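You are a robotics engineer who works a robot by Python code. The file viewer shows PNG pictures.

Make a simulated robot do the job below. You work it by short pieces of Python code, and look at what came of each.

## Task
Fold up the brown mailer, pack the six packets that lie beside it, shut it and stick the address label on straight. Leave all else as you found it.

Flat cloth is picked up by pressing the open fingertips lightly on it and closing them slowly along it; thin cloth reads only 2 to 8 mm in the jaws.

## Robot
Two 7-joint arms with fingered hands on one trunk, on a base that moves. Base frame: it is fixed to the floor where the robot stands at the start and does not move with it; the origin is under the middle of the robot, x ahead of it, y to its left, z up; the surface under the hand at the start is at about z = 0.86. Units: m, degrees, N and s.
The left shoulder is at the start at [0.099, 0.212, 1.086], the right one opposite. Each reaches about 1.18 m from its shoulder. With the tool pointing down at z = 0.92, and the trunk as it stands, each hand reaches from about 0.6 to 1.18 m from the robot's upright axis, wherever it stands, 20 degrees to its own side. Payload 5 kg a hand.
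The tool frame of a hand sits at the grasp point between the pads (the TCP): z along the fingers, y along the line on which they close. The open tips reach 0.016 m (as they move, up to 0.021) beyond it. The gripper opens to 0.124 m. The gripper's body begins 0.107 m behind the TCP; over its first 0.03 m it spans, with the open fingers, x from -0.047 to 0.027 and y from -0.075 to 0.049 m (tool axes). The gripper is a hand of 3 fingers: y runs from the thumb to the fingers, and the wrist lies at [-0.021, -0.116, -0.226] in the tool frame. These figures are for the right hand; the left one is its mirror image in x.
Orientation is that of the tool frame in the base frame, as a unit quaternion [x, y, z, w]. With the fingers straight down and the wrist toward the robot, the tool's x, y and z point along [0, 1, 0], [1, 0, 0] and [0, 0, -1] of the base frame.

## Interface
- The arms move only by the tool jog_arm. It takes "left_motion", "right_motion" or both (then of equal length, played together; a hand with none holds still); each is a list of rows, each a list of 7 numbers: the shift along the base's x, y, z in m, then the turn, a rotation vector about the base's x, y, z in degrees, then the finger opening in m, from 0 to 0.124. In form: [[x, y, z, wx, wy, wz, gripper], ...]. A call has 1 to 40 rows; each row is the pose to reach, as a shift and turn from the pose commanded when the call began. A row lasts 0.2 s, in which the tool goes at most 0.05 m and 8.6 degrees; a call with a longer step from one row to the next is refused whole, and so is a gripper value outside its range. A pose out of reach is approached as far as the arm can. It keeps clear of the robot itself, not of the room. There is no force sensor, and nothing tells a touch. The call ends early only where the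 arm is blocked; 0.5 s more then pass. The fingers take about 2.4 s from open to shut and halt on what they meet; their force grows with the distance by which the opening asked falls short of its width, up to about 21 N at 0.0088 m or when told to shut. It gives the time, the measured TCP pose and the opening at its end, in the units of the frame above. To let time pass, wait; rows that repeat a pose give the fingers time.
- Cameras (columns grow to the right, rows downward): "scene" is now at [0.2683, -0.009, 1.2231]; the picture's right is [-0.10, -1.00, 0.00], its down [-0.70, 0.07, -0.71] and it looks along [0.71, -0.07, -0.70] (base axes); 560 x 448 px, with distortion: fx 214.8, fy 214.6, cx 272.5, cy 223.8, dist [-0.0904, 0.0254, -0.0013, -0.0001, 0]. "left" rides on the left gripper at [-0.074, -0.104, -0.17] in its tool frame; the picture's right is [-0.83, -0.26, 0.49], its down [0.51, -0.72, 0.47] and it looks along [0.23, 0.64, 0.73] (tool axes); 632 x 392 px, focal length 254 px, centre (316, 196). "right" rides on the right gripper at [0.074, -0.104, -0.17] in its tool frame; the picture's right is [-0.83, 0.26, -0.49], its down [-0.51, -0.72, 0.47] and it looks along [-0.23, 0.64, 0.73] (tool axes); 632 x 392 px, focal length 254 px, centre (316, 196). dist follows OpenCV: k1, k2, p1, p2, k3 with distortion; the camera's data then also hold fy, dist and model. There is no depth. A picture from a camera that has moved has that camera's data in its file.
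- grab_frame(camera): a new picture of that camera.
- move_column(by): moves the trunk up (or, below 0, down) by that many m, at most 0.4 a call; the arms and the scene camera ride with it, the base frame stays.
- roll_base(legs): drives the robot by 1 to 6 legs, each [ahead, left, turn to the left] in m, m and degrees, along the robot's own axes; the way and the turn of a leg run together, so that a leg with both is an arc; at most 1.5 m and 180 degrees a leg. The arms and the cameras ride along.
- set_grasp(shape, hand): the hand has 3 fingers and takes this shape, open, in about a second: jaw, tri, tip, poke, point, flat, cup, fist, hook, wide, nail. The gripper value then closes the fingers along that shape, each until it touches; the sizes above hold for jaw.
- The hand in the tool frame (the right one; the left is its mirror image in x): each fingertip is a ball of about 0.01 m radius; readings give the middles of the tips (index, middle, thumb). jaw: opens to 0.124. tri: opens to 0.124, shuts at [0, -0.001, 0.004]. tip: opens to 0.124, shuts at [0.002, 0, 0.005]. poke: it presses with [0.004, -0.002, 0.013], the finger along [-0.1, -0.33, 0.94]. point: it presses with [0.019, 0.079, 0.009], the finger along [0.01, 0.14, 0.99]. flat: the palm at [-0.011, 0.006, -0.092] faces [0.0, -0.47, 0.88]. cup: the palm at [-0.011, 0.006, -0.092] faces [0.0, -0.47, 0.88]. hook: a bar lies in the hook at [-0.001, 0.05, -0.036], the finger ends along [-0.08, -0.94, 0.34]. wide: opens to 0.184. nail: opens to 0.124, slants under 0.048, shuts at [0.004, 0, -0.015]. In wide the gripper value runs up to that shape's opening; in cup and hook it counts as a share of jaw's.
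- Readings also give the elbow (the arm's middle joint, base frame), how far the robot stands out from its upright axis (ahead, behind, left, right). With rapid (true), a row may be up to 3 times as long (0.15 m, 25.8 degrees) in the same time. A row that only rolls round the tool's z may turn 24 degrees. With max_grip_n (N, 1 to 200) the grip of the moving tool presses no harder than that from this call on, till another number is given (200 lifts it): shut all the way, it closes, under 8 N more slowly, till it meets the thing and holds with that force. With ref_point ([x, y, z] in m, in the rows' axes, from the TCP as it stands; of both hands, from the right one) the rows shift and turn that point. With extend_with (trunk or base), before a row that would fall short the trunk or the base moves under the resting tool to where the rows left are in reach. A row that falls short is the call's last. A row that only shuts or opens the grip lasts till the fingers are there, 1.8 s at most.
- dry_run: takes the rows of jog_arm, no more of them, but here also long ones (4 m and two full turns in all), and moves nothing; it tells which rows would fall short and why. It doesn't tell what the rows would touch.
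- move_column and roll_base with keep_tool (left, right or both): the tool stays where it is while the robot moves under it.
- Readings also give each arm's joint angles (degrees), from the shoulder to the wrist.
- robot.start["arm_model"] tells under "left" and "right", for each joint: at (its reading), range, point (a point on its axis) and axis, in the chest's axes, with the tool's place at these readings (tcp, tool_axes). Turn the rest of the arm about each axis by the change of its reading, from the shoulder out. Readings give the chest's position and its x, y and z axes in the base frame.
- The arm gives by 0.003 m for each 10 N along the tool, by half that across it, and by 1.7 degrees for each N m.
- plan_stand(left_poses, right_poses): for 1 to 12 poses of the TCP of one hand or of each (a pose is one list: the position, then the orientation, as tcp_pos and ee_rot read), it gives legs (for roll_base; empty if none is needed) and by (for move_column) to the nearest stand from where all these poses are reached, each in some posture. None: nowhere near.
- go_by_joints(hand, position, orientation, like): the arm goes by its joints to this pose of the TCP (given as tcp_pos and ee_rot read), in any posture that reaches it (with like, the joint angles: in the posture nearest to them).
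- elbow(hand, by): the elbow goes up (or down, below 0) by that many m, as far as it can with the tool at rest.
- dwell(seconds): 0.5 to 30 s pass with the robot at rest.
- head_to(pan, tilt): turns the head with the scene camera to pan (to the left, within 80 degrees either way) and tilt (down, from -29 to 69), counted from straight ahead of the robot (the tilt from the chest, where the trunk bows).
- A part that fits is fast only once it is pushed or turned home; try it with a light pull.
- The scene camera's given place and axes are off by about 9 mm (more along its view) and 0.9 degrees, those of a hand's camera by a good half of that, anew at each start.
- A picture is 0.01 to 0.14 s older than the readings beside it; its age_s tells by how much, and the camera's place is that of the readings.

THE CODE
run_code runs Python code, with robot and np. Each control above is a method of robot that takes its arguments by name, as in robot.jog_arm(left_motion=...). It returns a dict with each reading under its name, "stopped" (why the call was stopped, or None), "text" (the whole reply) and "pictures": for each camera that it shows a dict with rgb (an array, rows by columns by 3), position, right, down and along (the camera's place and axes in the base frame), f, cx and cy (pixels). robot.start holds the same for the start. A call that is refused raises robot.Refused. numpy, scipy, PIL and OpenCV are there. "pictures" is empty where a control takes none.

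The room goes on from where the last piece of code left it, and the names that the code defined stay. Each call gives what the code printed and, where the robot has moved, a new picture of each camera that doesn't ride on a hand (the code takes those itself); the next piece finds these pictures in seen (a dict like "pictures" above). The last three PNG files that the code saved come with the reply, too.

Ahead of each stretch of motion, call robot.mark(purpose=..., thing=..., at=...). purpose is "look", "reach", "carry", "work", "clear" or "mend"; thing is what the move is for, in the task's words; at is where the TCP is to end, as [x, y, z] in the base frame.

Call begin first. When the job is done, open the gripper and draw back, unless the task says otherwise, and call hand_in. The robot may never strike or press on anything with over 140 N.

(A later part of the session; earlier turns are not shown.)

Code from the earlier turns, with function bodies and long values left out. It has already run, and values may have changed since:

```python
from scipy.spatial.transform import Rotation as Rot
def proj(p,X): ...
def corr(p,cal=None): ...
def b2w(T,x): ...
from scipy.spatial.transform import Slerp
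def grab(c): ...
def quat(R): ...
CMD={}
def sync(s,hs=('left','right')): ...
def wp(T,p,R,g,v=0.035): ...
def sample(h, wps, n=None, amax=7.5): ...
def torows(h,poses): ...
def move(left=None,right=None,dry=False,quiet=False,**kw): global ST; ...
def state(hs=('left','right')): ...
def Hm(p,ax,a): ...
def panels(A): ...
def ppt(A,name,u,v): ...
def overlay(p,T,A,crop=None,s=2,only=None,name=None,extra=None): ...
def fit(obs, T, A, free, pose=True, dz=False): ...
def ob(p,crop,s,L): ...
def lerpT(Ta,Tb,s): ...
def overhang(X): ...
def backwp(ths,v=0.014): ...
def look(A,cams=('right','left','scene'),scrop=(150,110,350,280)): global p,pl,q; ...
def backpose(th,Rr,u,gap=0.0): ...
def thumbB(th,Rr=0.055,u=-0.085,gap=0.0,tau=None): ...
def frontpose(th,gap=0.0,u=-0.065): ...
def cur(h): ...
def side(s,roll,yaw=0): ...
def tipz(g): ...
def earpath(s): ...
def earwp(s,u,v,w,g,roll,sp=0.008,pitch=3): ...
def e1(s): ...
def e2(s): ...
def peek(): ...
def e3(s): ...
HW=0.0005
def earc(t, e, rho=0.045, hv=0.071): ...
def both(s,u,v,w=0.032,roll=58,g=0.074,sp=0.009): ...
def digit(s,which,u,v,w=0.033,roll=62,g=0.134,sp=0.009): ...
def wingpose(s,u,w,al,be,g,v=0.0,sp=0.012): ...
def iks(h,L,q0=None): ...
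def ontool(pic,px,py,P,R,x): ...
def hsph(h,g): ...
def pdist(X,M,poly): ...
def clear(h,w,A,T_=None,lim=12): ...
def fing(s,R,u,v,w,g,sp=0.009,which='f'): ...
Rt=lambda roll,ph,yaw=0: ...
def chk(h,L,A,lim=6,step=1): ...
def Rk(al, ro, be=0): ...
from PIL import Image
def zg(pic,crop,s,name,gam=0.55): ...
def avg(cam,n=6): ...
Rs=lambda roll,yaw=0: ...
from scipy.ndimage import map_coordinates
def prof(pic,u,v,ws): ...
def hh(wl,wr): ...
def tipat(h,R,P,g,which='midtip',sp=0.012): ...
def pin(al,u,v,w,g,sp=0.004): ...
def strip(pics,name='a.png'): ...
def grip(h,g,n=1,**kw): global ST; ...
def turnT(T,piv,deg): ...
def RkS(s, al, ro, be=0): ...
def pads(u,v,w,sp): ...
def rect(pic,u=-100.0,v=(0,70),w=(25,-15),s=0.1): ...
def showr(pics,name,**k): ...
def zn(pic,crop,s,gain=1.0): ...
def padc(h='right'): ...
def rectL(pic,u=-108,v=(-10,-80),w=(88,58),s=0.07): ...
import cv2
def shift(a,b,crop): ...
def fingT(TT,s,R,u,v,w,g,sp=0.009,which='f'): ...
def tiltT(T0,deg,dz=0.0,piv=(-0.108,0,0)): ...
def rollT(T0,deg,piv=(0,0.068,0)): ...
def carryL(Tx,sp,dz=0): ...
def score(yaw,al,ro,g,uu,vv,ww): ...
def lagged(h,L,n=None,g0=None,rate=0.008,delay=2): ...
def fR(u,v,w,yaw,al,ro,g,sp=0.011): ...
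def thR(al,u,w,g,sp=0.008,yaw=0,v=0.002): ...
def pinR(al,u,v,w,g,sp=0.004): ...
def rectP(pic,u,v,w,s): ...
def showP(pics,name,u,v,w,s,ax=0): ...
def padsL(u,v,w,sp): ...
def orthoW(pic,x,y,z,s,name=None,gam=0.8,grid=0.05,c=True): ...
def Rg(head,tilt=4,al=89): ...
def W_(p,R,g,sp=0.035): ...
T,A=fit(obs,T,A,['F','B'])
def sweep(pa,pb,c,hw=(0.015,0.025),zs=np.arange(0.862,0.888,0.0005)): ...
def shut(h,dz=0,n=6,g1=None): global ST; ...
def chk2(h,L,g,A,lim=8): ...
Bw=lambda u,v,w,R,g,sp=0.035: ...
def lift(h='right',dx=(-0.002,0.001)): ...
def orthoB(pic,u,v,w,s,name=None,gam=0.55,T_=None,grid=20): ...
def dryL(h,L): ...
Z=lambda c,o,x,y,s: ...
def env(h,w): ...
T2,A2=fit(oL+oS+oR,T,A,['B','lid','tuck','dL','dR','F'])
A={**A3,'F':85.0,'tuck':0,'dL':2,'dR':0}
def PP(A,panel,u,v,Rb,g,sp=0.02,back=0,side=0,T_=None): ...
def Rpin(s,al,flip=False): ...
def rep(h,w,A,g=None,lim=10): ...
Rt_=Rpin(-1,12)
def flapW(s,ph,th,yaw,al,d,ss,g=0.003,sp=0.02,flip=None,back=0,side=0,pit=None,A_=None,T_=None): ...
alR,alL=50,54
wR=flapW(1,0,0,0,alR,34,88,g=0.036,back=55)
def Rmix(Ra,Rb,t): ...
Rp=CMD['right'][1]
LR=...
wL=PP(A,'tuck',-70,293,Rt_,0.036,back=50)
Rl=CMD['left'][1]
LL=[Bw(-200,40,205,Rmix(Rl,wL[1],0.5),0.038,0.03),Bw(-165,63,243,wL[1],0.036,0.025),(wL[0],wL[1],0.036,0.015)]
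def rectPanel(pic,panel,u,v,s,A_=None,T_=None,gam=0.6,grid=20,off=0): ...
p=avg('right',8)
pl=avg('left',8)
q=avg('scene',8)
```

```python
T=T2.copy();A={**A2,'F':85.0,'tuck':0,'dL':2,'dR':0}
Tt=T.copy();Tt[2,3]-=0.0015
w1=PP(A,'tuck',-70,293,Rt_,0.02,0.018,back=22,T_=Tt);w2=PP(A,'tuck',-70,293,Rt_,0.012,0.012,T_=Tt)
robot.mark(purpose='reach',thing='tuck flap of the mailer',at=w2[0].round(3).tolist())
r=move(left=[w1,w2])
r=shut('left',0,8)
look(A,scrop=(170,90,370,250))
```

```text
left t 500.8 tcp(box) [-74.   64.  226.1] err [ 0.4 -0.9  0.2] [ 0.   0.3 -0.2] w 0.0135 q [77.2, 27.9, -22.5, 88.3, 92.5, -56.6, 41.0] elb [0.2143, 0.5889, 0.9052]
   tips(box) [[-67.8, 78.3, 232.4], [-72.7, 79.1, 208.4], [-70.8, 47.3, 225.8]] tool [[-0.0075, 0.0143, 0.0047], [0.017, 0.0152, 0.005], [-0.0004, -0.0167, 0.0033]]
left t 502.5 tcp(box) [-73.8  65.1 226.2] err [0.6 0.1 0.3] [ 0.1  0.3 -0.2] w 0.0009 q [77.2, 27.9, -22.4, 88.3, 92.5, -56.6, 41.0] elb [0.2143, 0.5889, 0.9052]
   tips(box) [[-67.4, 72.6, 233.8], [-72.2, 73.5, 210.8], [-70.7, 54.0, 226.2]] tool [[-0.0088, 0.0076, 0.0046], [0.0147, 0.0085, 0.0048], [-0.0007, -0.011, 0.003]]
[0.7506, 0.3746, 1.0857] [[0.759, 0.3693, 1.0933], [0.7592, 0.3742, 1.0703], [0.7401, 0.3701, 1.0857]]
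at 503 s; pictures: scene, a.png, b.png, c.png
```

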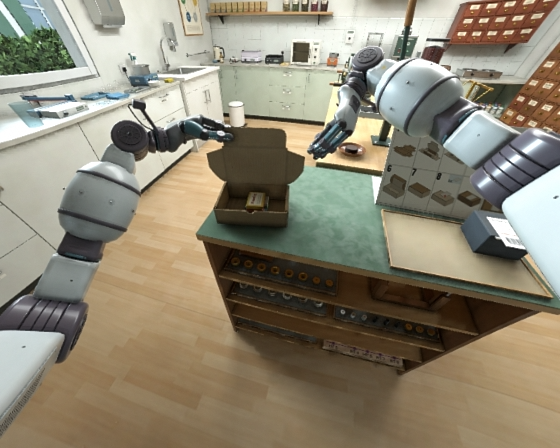

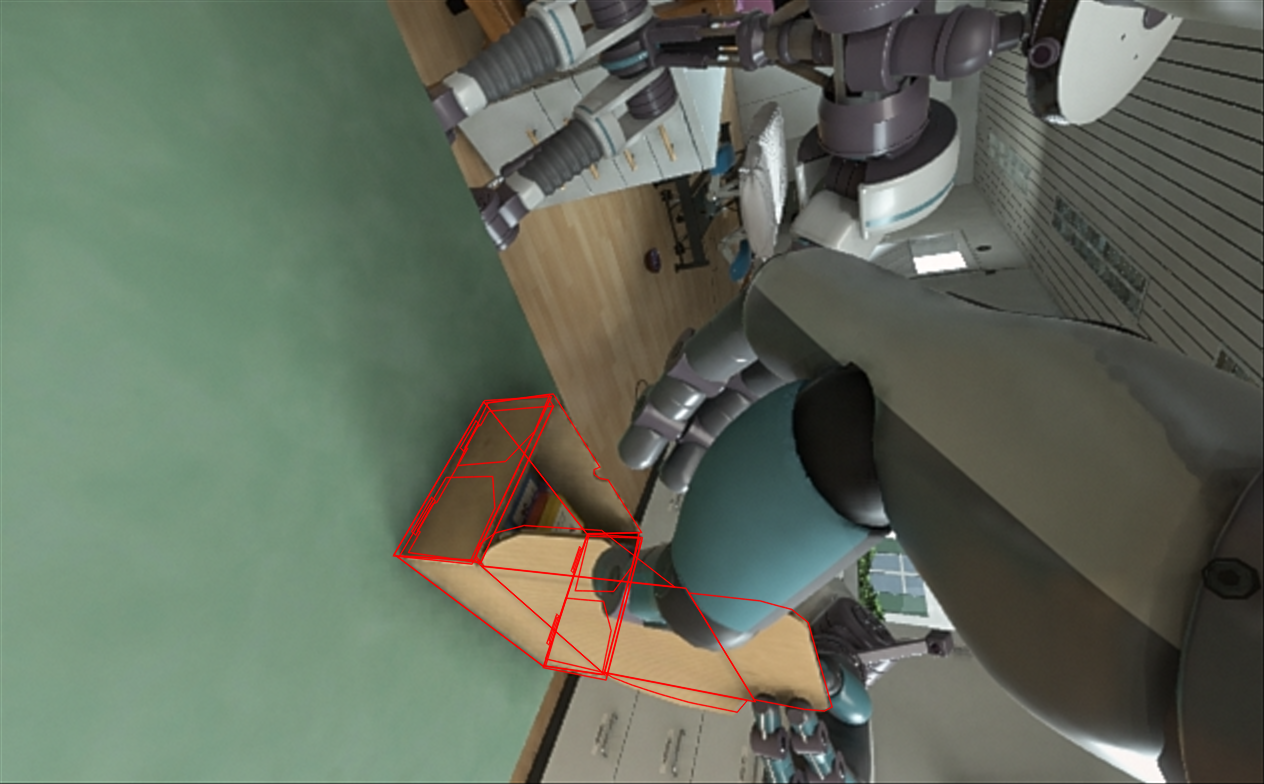

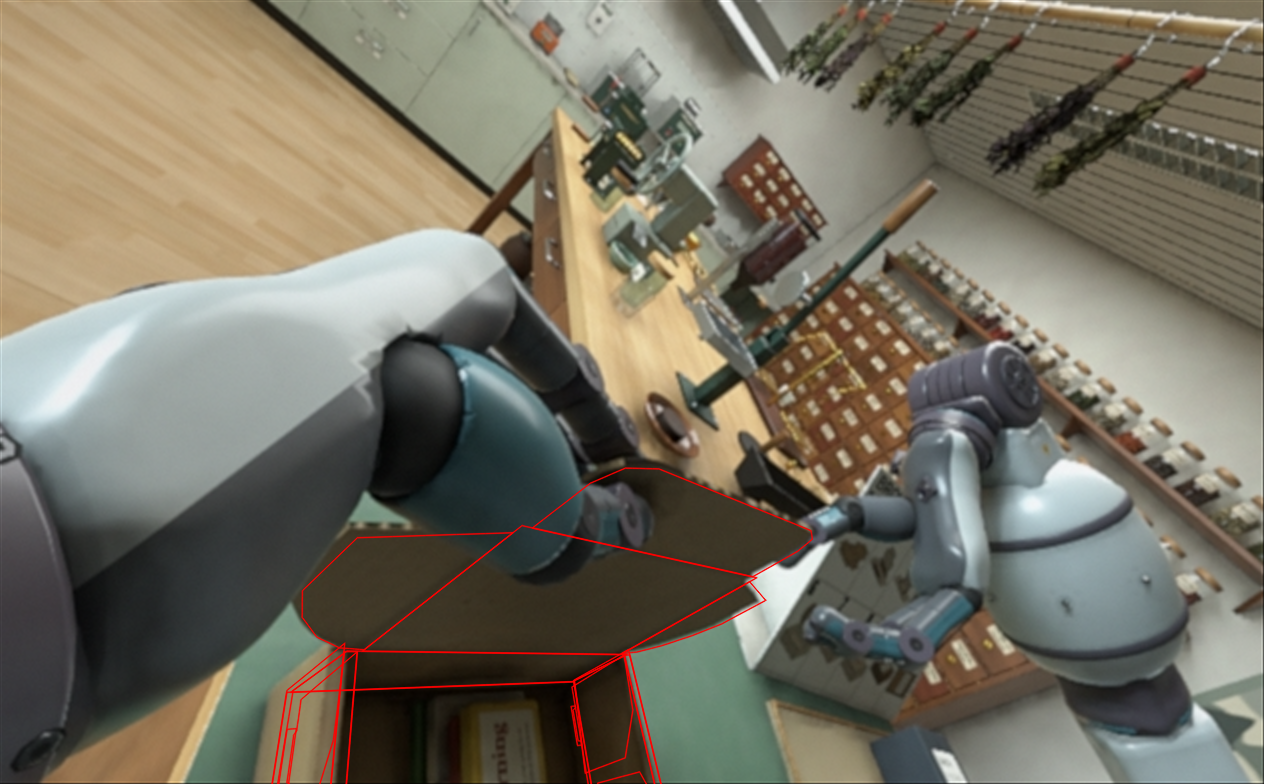

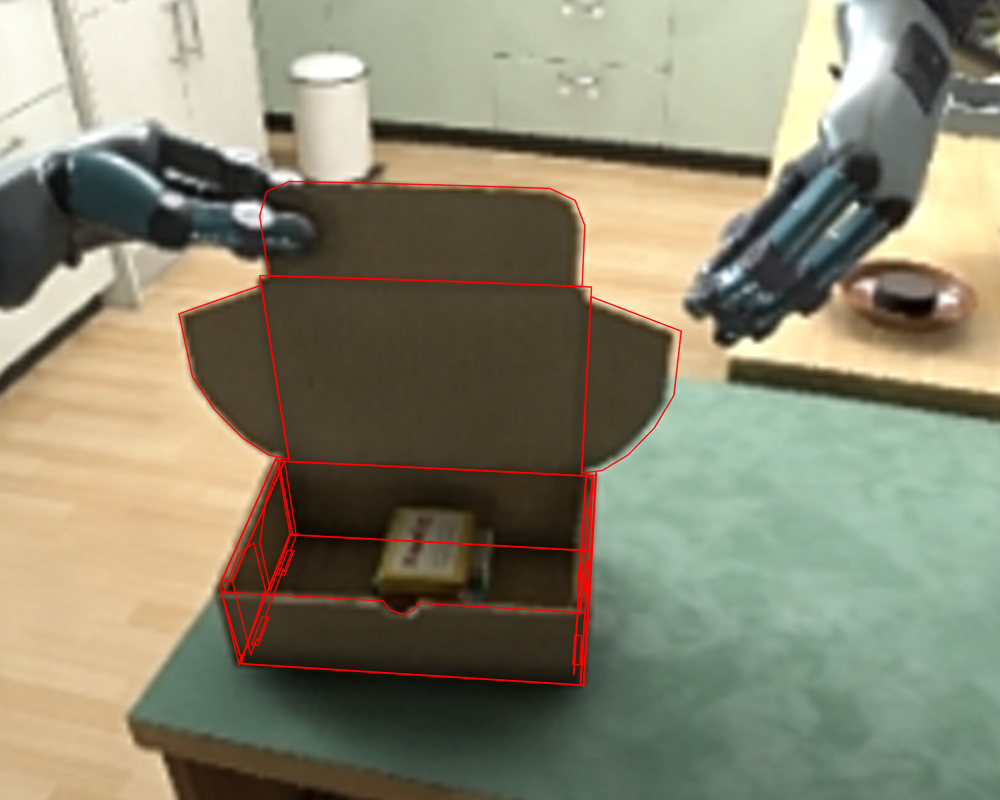

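```python
L=[PP({**A,'tuck':t},'tuck',-70,293,Rt_,0.0,0.02,T_=Tt) for t in np.linspace(0,94,15)[1:]]
robot.mark(purpose='work',thing='tuck flap of the mailer',at=L[-1][0].round(3).tolist())
r=move(left=L)
a={**A,'tuck':94}
look(a,scrop=(170,90,370,250))
```

```text
left t 505.6 tcp(box) [-75.6  31.2 195.1] err [-1.2 -1.8  3.3] [ 0.3 -0.6  0.6] w 0.0013 q [71.2, 5.6, 1.1, 67.2, 131.6, -82.5, -78.9] elb [0.2649, 0.4319, 0.8351]
   tips(box) [[-68.5, 22.9, 209.3], [-75.3, 46.2, 203.4], [-73.6, 33.3, 185.7]] tool [[-0.0086, 0.0147, 0.0054], [0.0151, 0.0072, 0.0037], [0.001, -0.0096, 0.0021]]
at 506 s; pictures: scene, a.png, b.png, c.png
```

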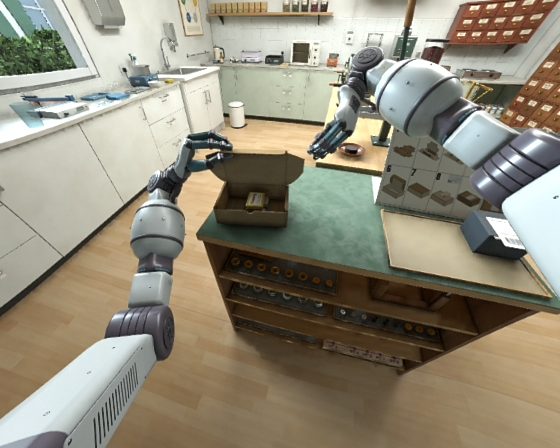

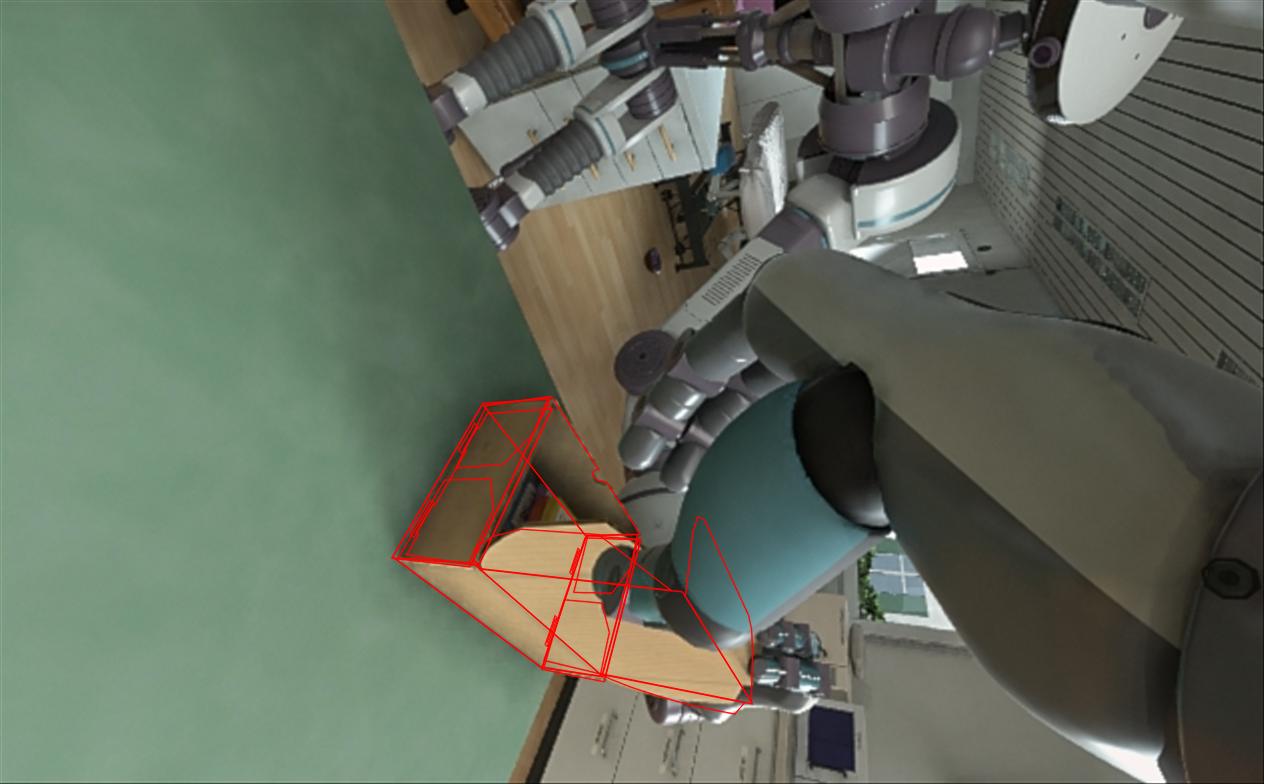

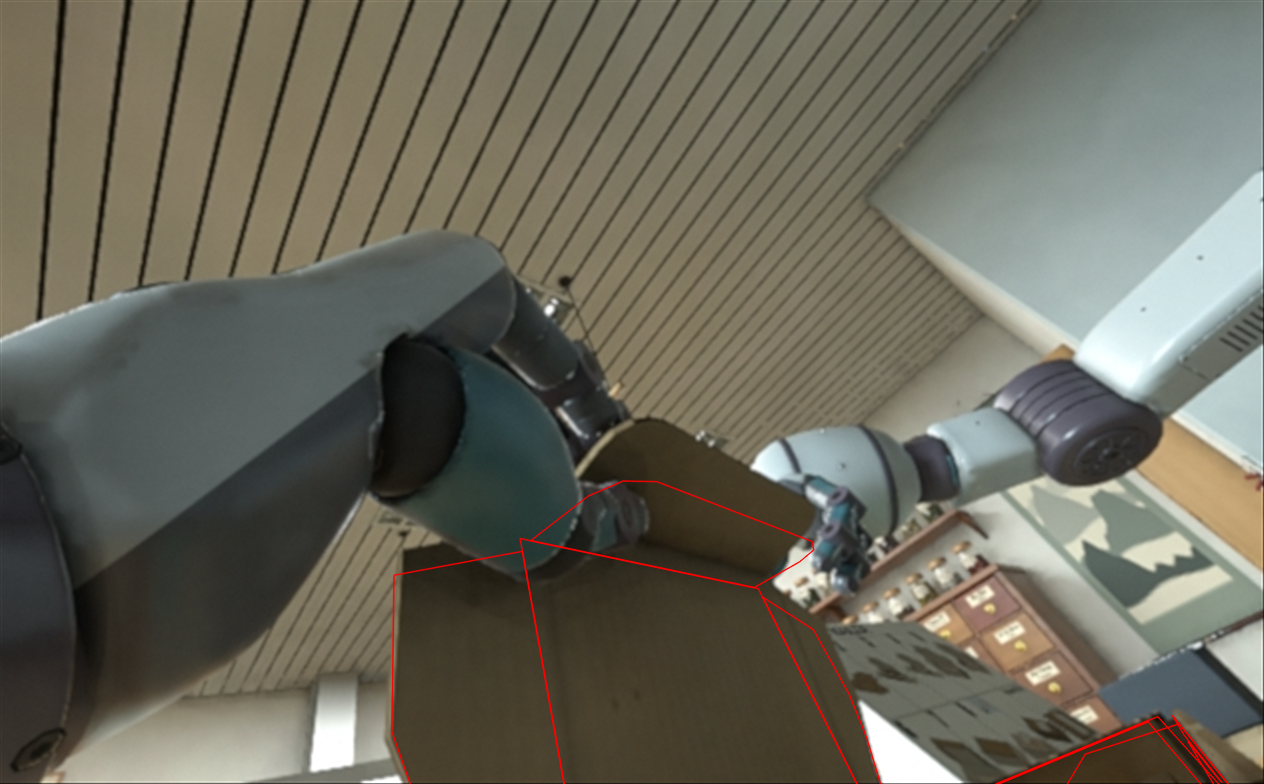

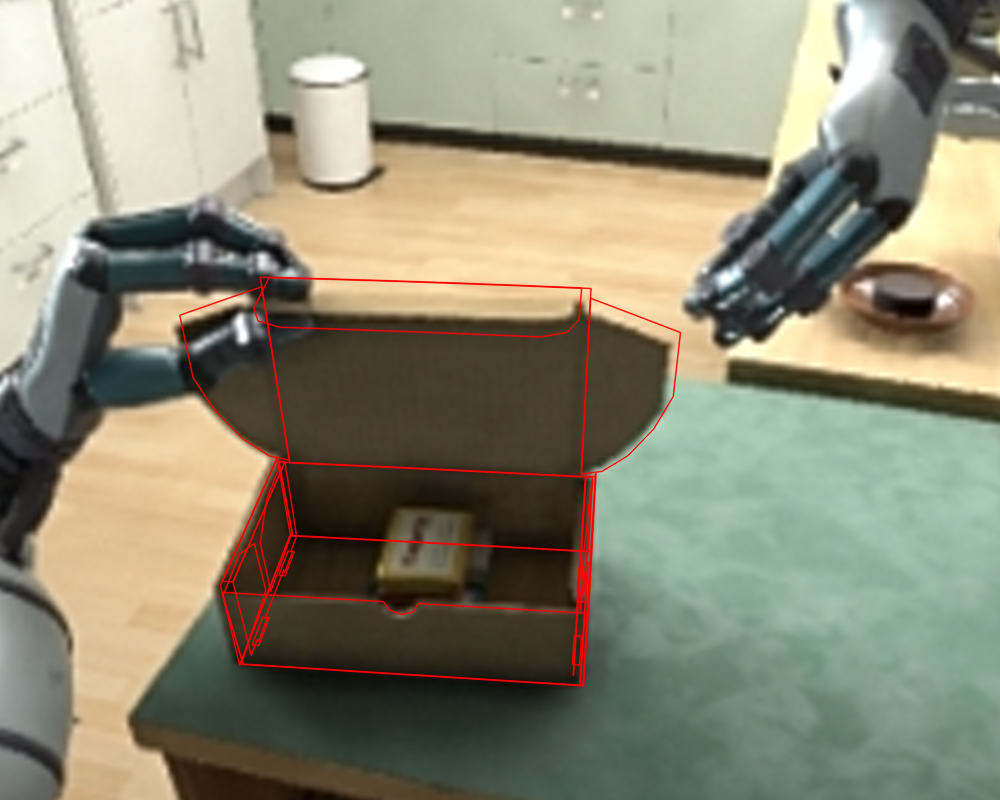

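```python
pl=avg('left',6);q=avg('scene',6);p=avg('right',4)
zg(pl,(180,190,440,392),4,'a.png',0.5);zg(q,(195,125,315,235),9,'b.png',0.6);zg(p,(190,230,420,380),5,'c.png',0.7)
```

```text
at 506 s; pictures: a.png, b.png, c.png
```

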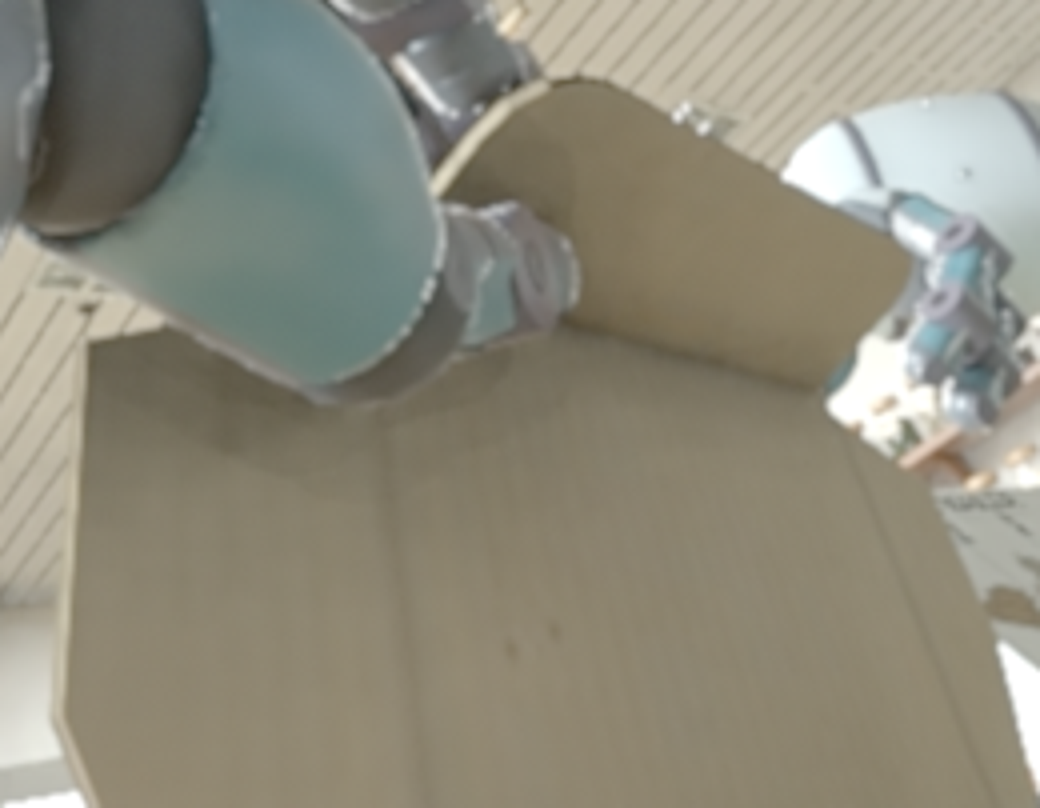

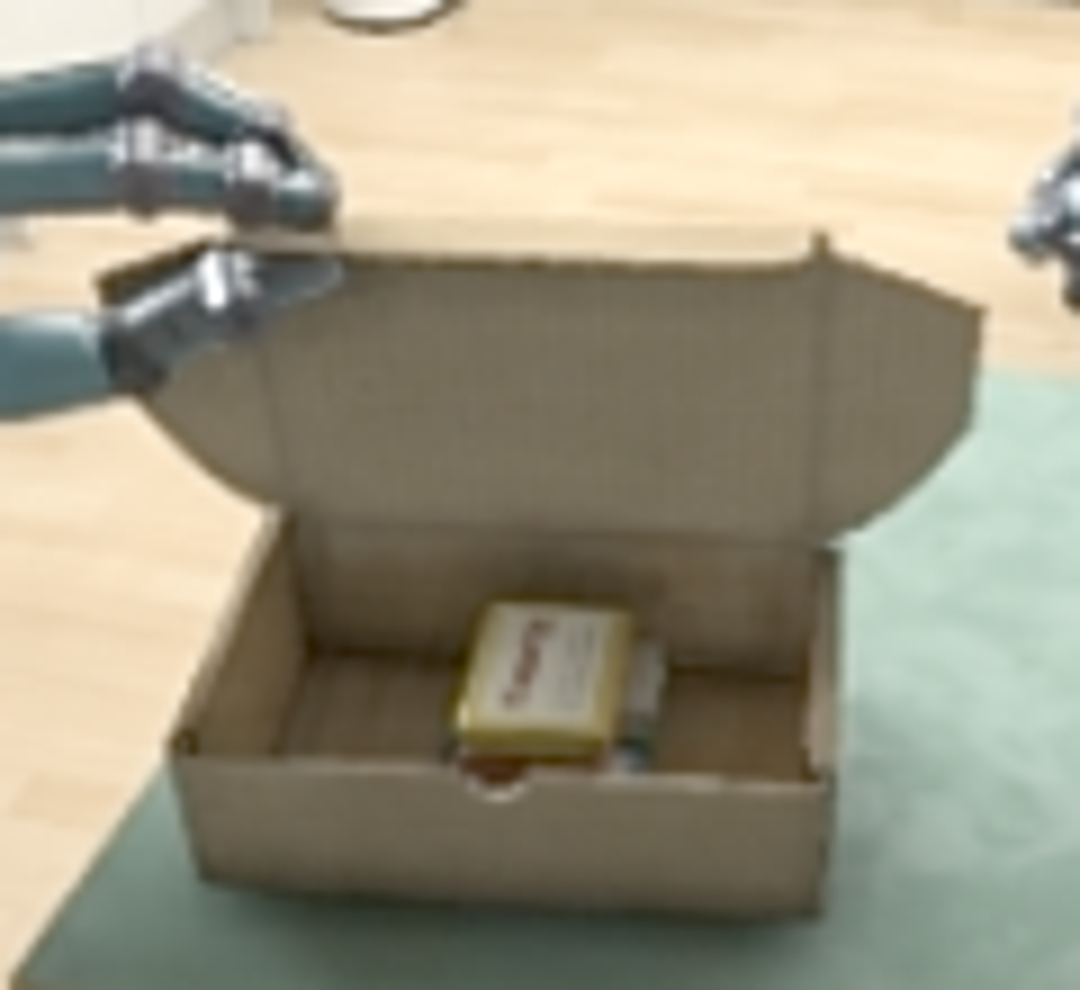

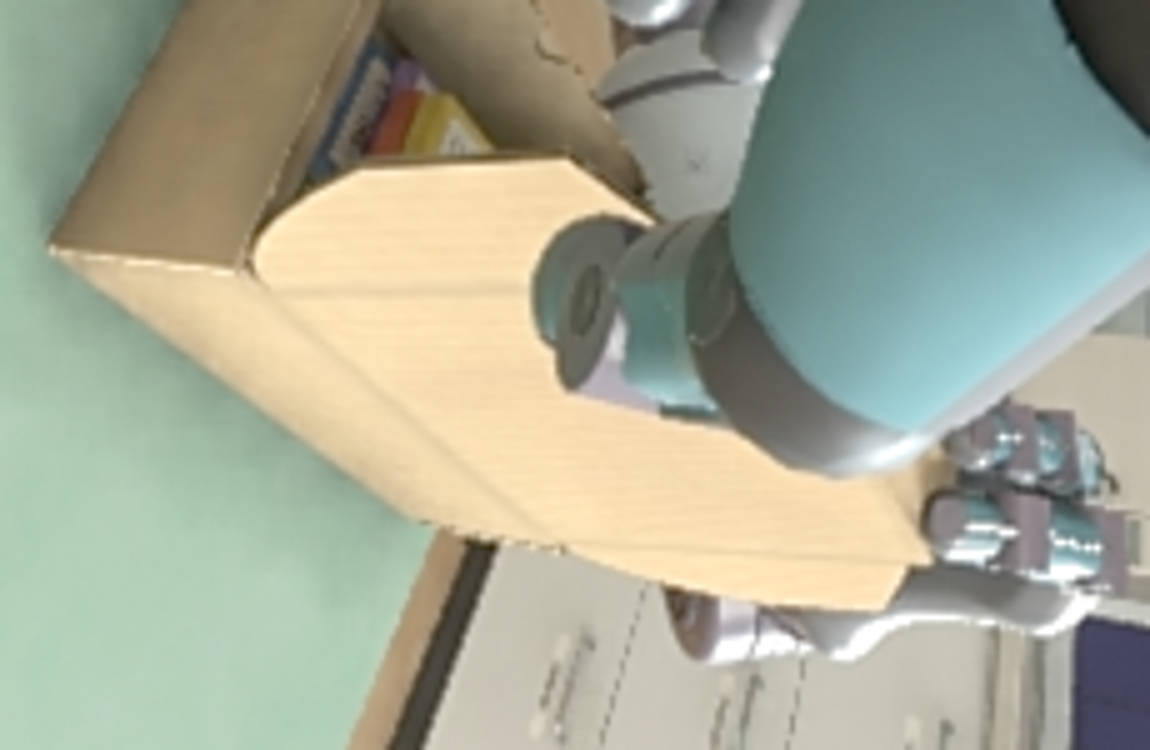

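```python
oL=ob(pl,(180,190),4,[(88,342,'dL',-151,235),(66,715,'dL',-151,190),(828,392,'tuck',91,260),(595,82,'tuck',-73,316),(905,252,'tuck',73,316),(925,485,'dR',151,235)])
oS=ob(q,(195,125),9,[(100,278,'dL',-151,235),(983,312,'dR',151,235),(822,232,'lid',97,260),(200,880,'base',-108,-67),(822,917,'base',108,-67),(745,268,'tuck',73,316)])
oR=ob(p,(190,230),5,[(568,165,'dR',151,235),(362,168,'dR',151,190),(50,248,'base',108,67),(930,563,'lid',-97,260),(885,610,'dL',-151,235)])
Tx,Ax=fit(oL+oS+oR,T,{**A,'tuck':80},['B','lid','tuck','dL','dR'])
```

```text
pose [693.4 298.3   7.8 859.5] {'B': 94.2, 'lid': 1.8, 'tuck': 69.6, 'dL': -0.5, 'dR': -5.0} res [-0.0, 3.4, 0.3, 0.5, -3.5, -0.4, 0.7, 2.0, -0.5, -1.6, -0.6, 1.1, -2.7, -0.2, -1.0, -1.2, -1.0, 0.2, -1.2, 0.3, -1.6, 0.3, -2.1, -0.8, -0.5, -1.1, 0.6, 0.1, -0.5, -0.2, -0.1, -3.2, 0.0, -3.4]
at 506 s; pictures: none, as the robot has not moved
```

```python
def tuckpose(t,v,w,g=0.0,sp=0.004):
    x=PP({**A,'tuck':t},'tuck',-70,293,Rt_,g,sp,T_=Tt);return (b2w(T,np.array([-74.4,v,w])/1000),x[1],g,sp)
L=[tuckpose(100,33,189.5),tuckpose(107,33.5,186.5)]
print(rep('left',L[-1],{**Ax,'tuck':93},g=0.003,lim=14))
r=move(left=L,max_grip_n=20)
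pl=avg('left',4);q=avg('scene',4)
zg(pl,(180,190,440,392),4,'a.png',0.5);zg(q,(195,125,315,235),9,'b.png',0.6)
```

```text
([-74.0, 33.0, 186.0], {'lid': ('midtip', -4), 'tuck': ('idxtip', -7), 'dL': ('th1', 2)})
left t 506.8 tcp(box) [-73.5  31.  189.4] err [ 0.9 -2.5  2.9] [-0.  -0.7  0.3] w 0.0 q [74.8, 4.0, 2.6, 59.9, 132.9, -93.0, -91.0] elb [0.29, 0.4282, 0.8602]
   tips(box) [[-66.2, 22.1, 198.1], [-72.5, 44.2, 200.9], [-71.5, 35.2, 180.6]] tool [[-0.0075, 0.0108, 0.0059], [0.0154, 0.0072, 0.0045], [0.001, -0.0096, 0.0021]]
at 507 s; pictures: scene, a.png, b.png
```

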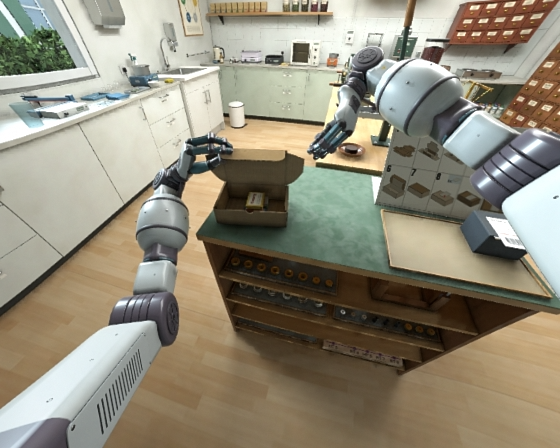

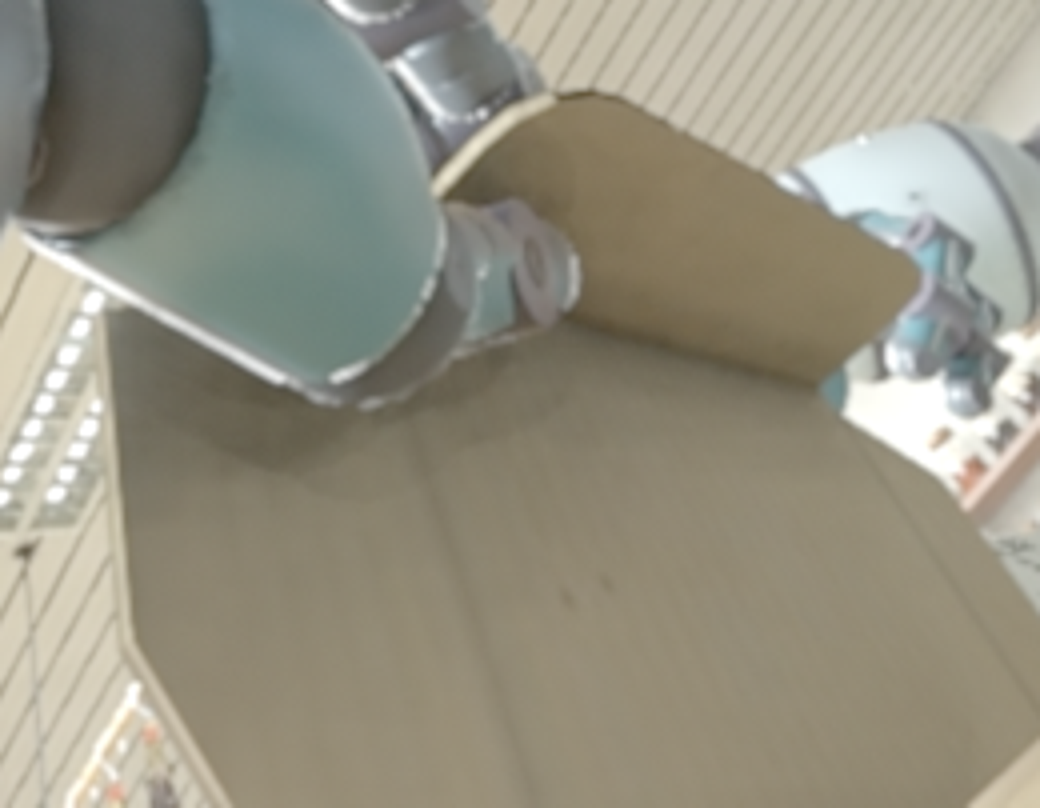

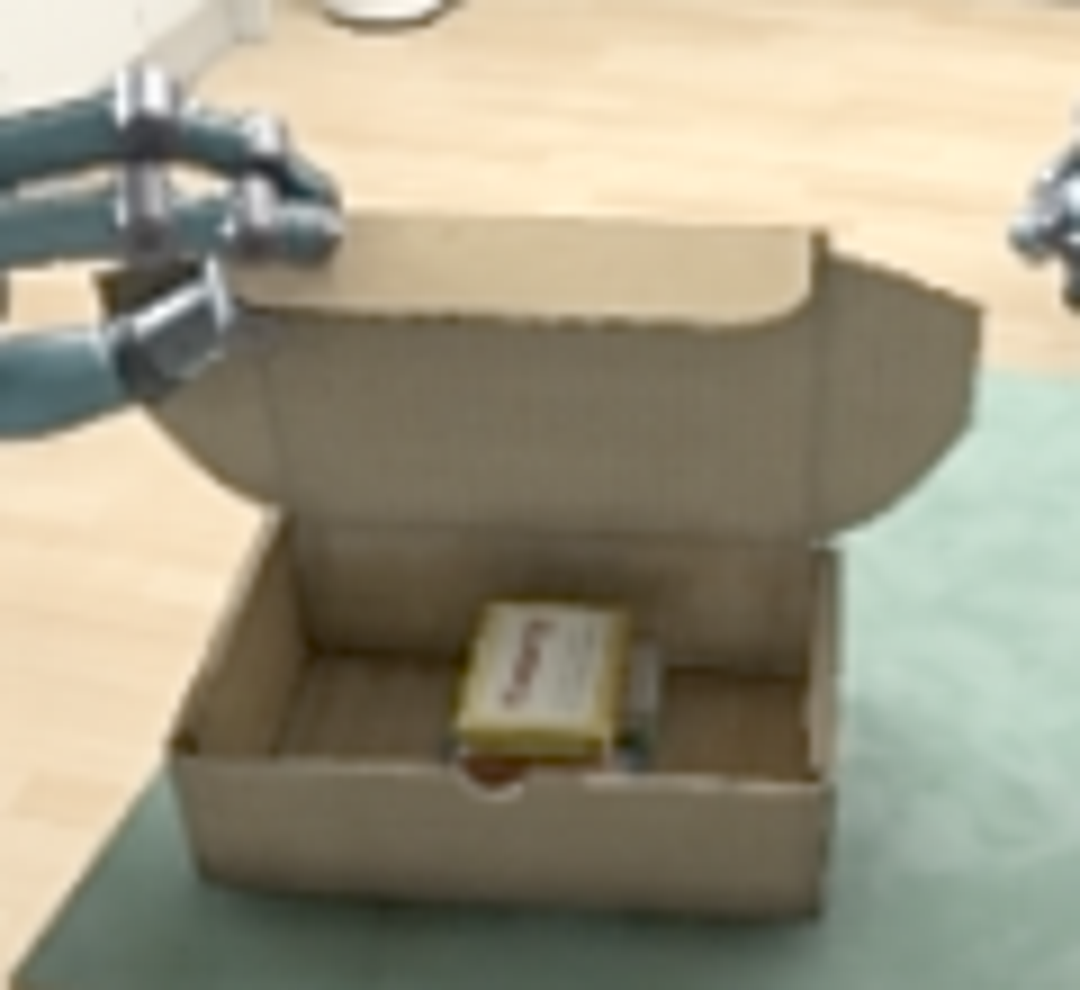

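```python
A={**A,'tuck':60,'lid':A['lid']+2}
wL=flapW(-1,0,0,0,alL,34,92,g=0.036,back=55)
x1=tuckpose(85,35,196,0.022,0.01);x2=tuckpose(62,40,205,0.032,0.01)
x3=(x2[0]-x2[1][:,2]*0.05,Rmix(x2[1],wL[1],0.15),0.036,0.02)
x4=(b2w(T,np.array([-0.160,0.052,0.215])),Rmix(x2[1],wL[1],0.7),0.036,0.02)
LL=[x1,x2,x3,x4,(wL[0],wL[1],0.036,0.015)]
chk('left',LL,A,lim=8);move(left=LL,dry=True)
```

```text
0 [-74.  34. 190.] {'lid': ('midtip', 5), 'tuck': ('idx2', -8)}
1 [-74.  35. 193.] {'lid': ('midtip', 8), 'tuck': ('idx2', -11)}
2 [-74.  35. 197.] {'tuck': ('idxtip', -5)}
3 [-74.  37. 200.] {'tuck': ('idxtip', 1)}
4 [-74.  39. 202.] {'tuck': ('idxtip', 8)}
17 rows: every row is in reach
left fingertips at the last pose, as now bent (base frame): [[0.745, 0.458, 1.064], [0.739, 0.478, 1.052], [0.724, 0.465, 1.062]]
at 507 s; pictures: scene
```

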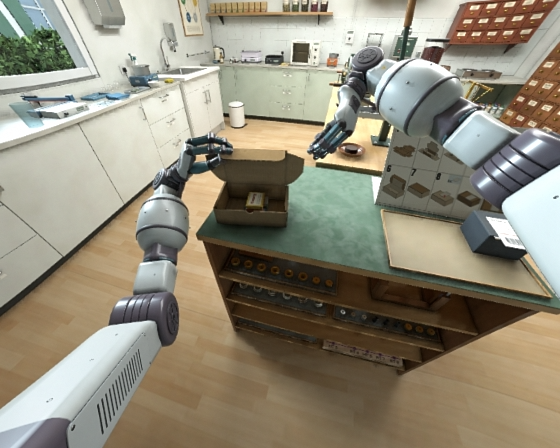

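```python
robot.mark(purpose='reach',thing='left dust flap of the mailer',at=wL[0].round(3).tolist())
r=move(left=LL)
look(A,scrop=(170,90,370,250))
```

```text
left t 510.8 tcp(box) [-168.3   58.9  204.7] err [-0.8 -1.1  0.2] [-0. -0.  0.] w 0.0345 q [95.6, 42.4, -43.5, 89.6, 79.8, -66.6, 36.2] elb [0.1994, 0.6804, 1.0429]
   tips(box) [[-157.5, 86.0, 207.5], [-178.2, 85.8, 192.2], [-166.7, 30.4, 200.7]] tool [[-0.0099, 0.0271, 0.0049], [0.0158, 0.0265, 0.005], [0.0005, -0.0286, 0.0034]]
at 511 s; pictures: scene, a.png, b.png, c.png
```

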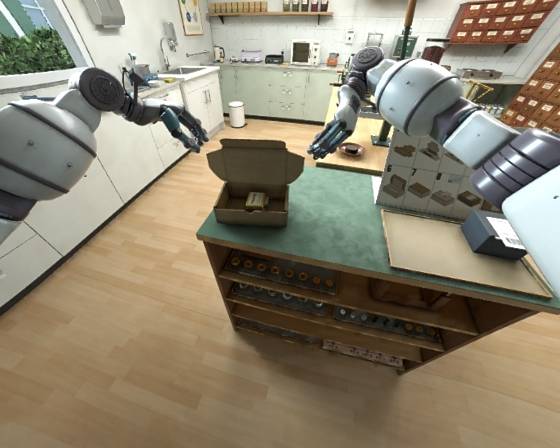

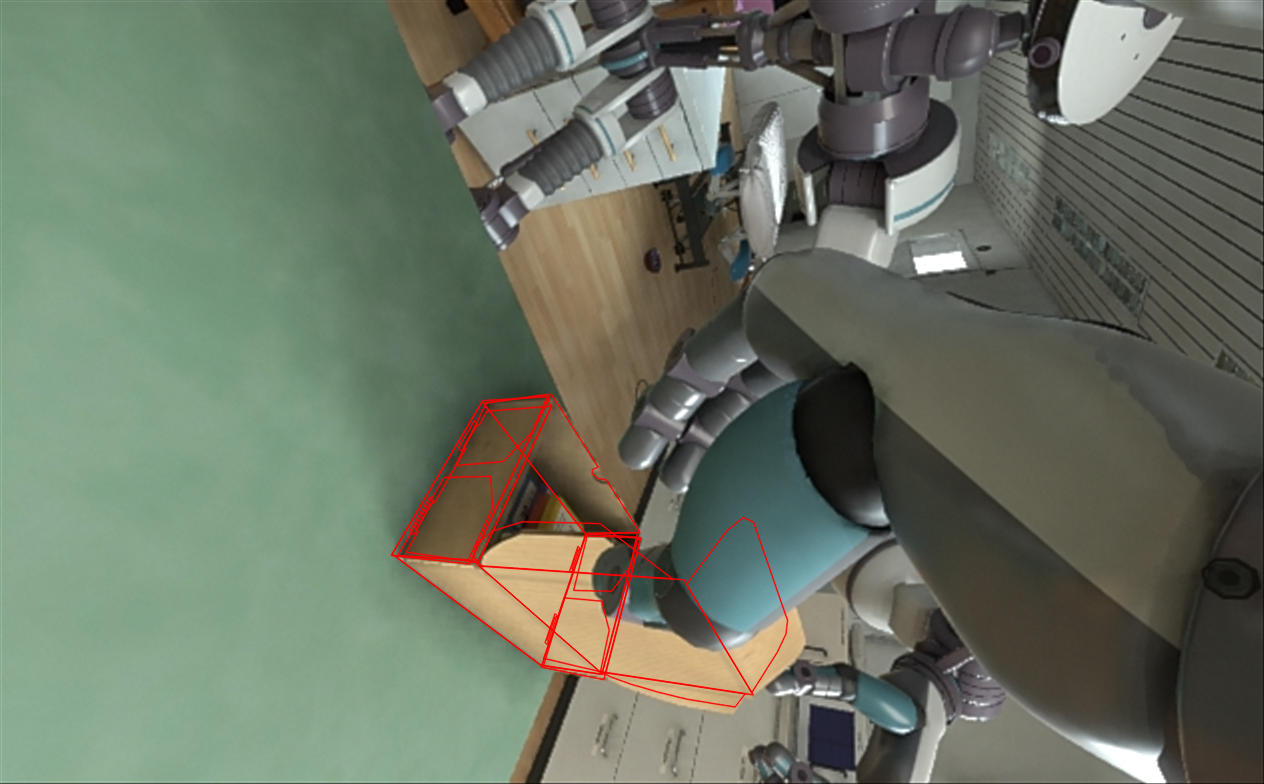

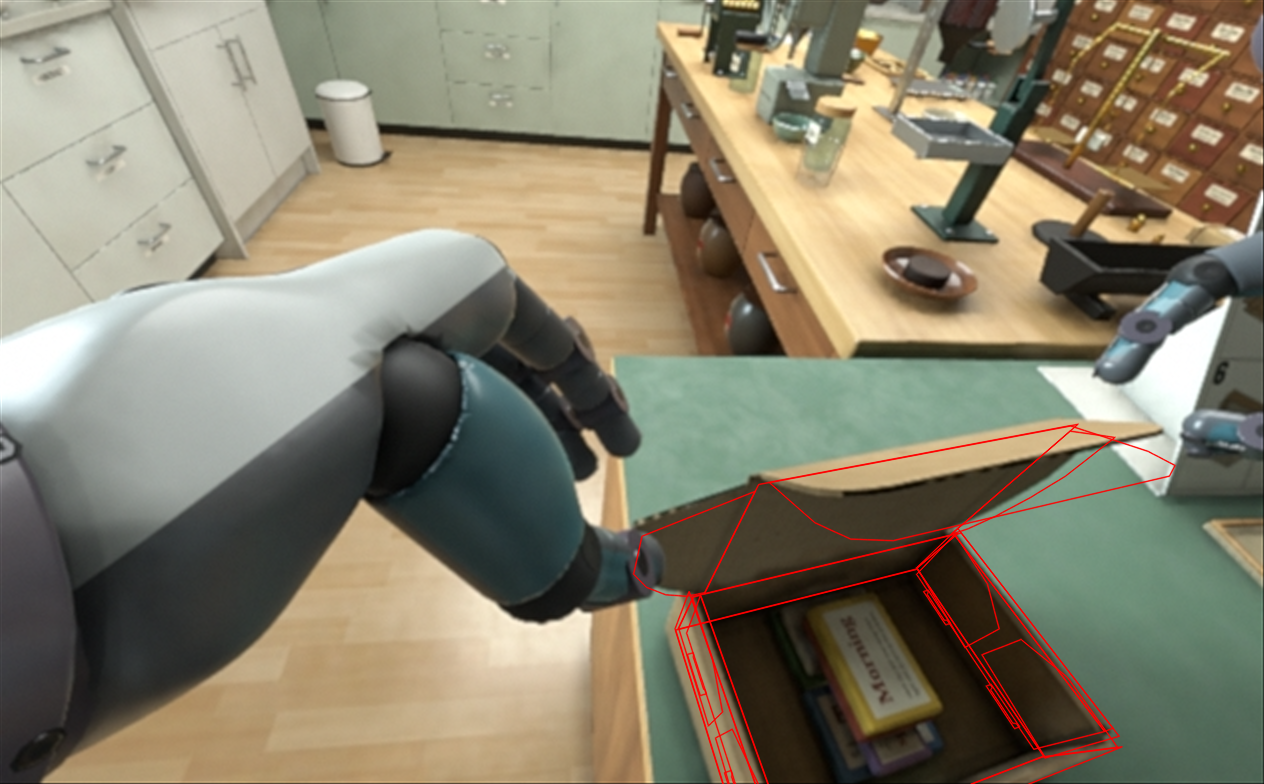

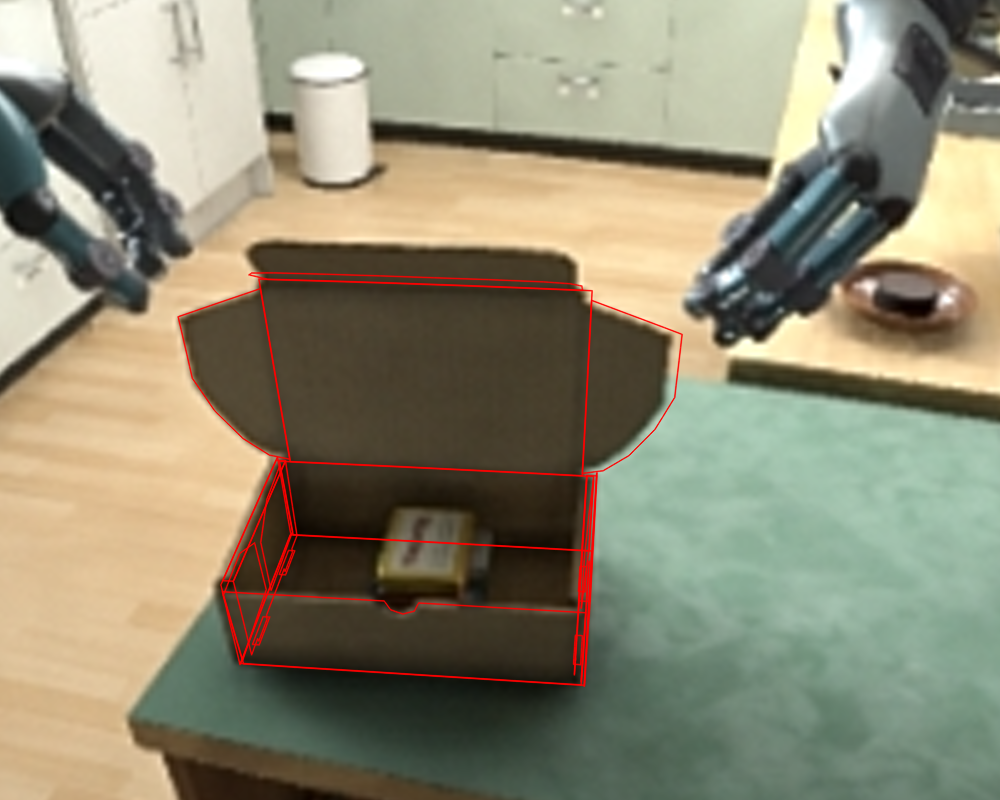

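```python
pl=avg('left',6);q=avg('scene',6);p=avg('right',4)
zg(pl,(300,190,600,392),4,'a.png',0.7);zg(q,(195,125,315,235),9,'b.png',0.6);zg(p,(190,190,420,380),5,'c.png',0.7)
```

```text
at 511 s; pictures: a.png, b.png, c.png
```

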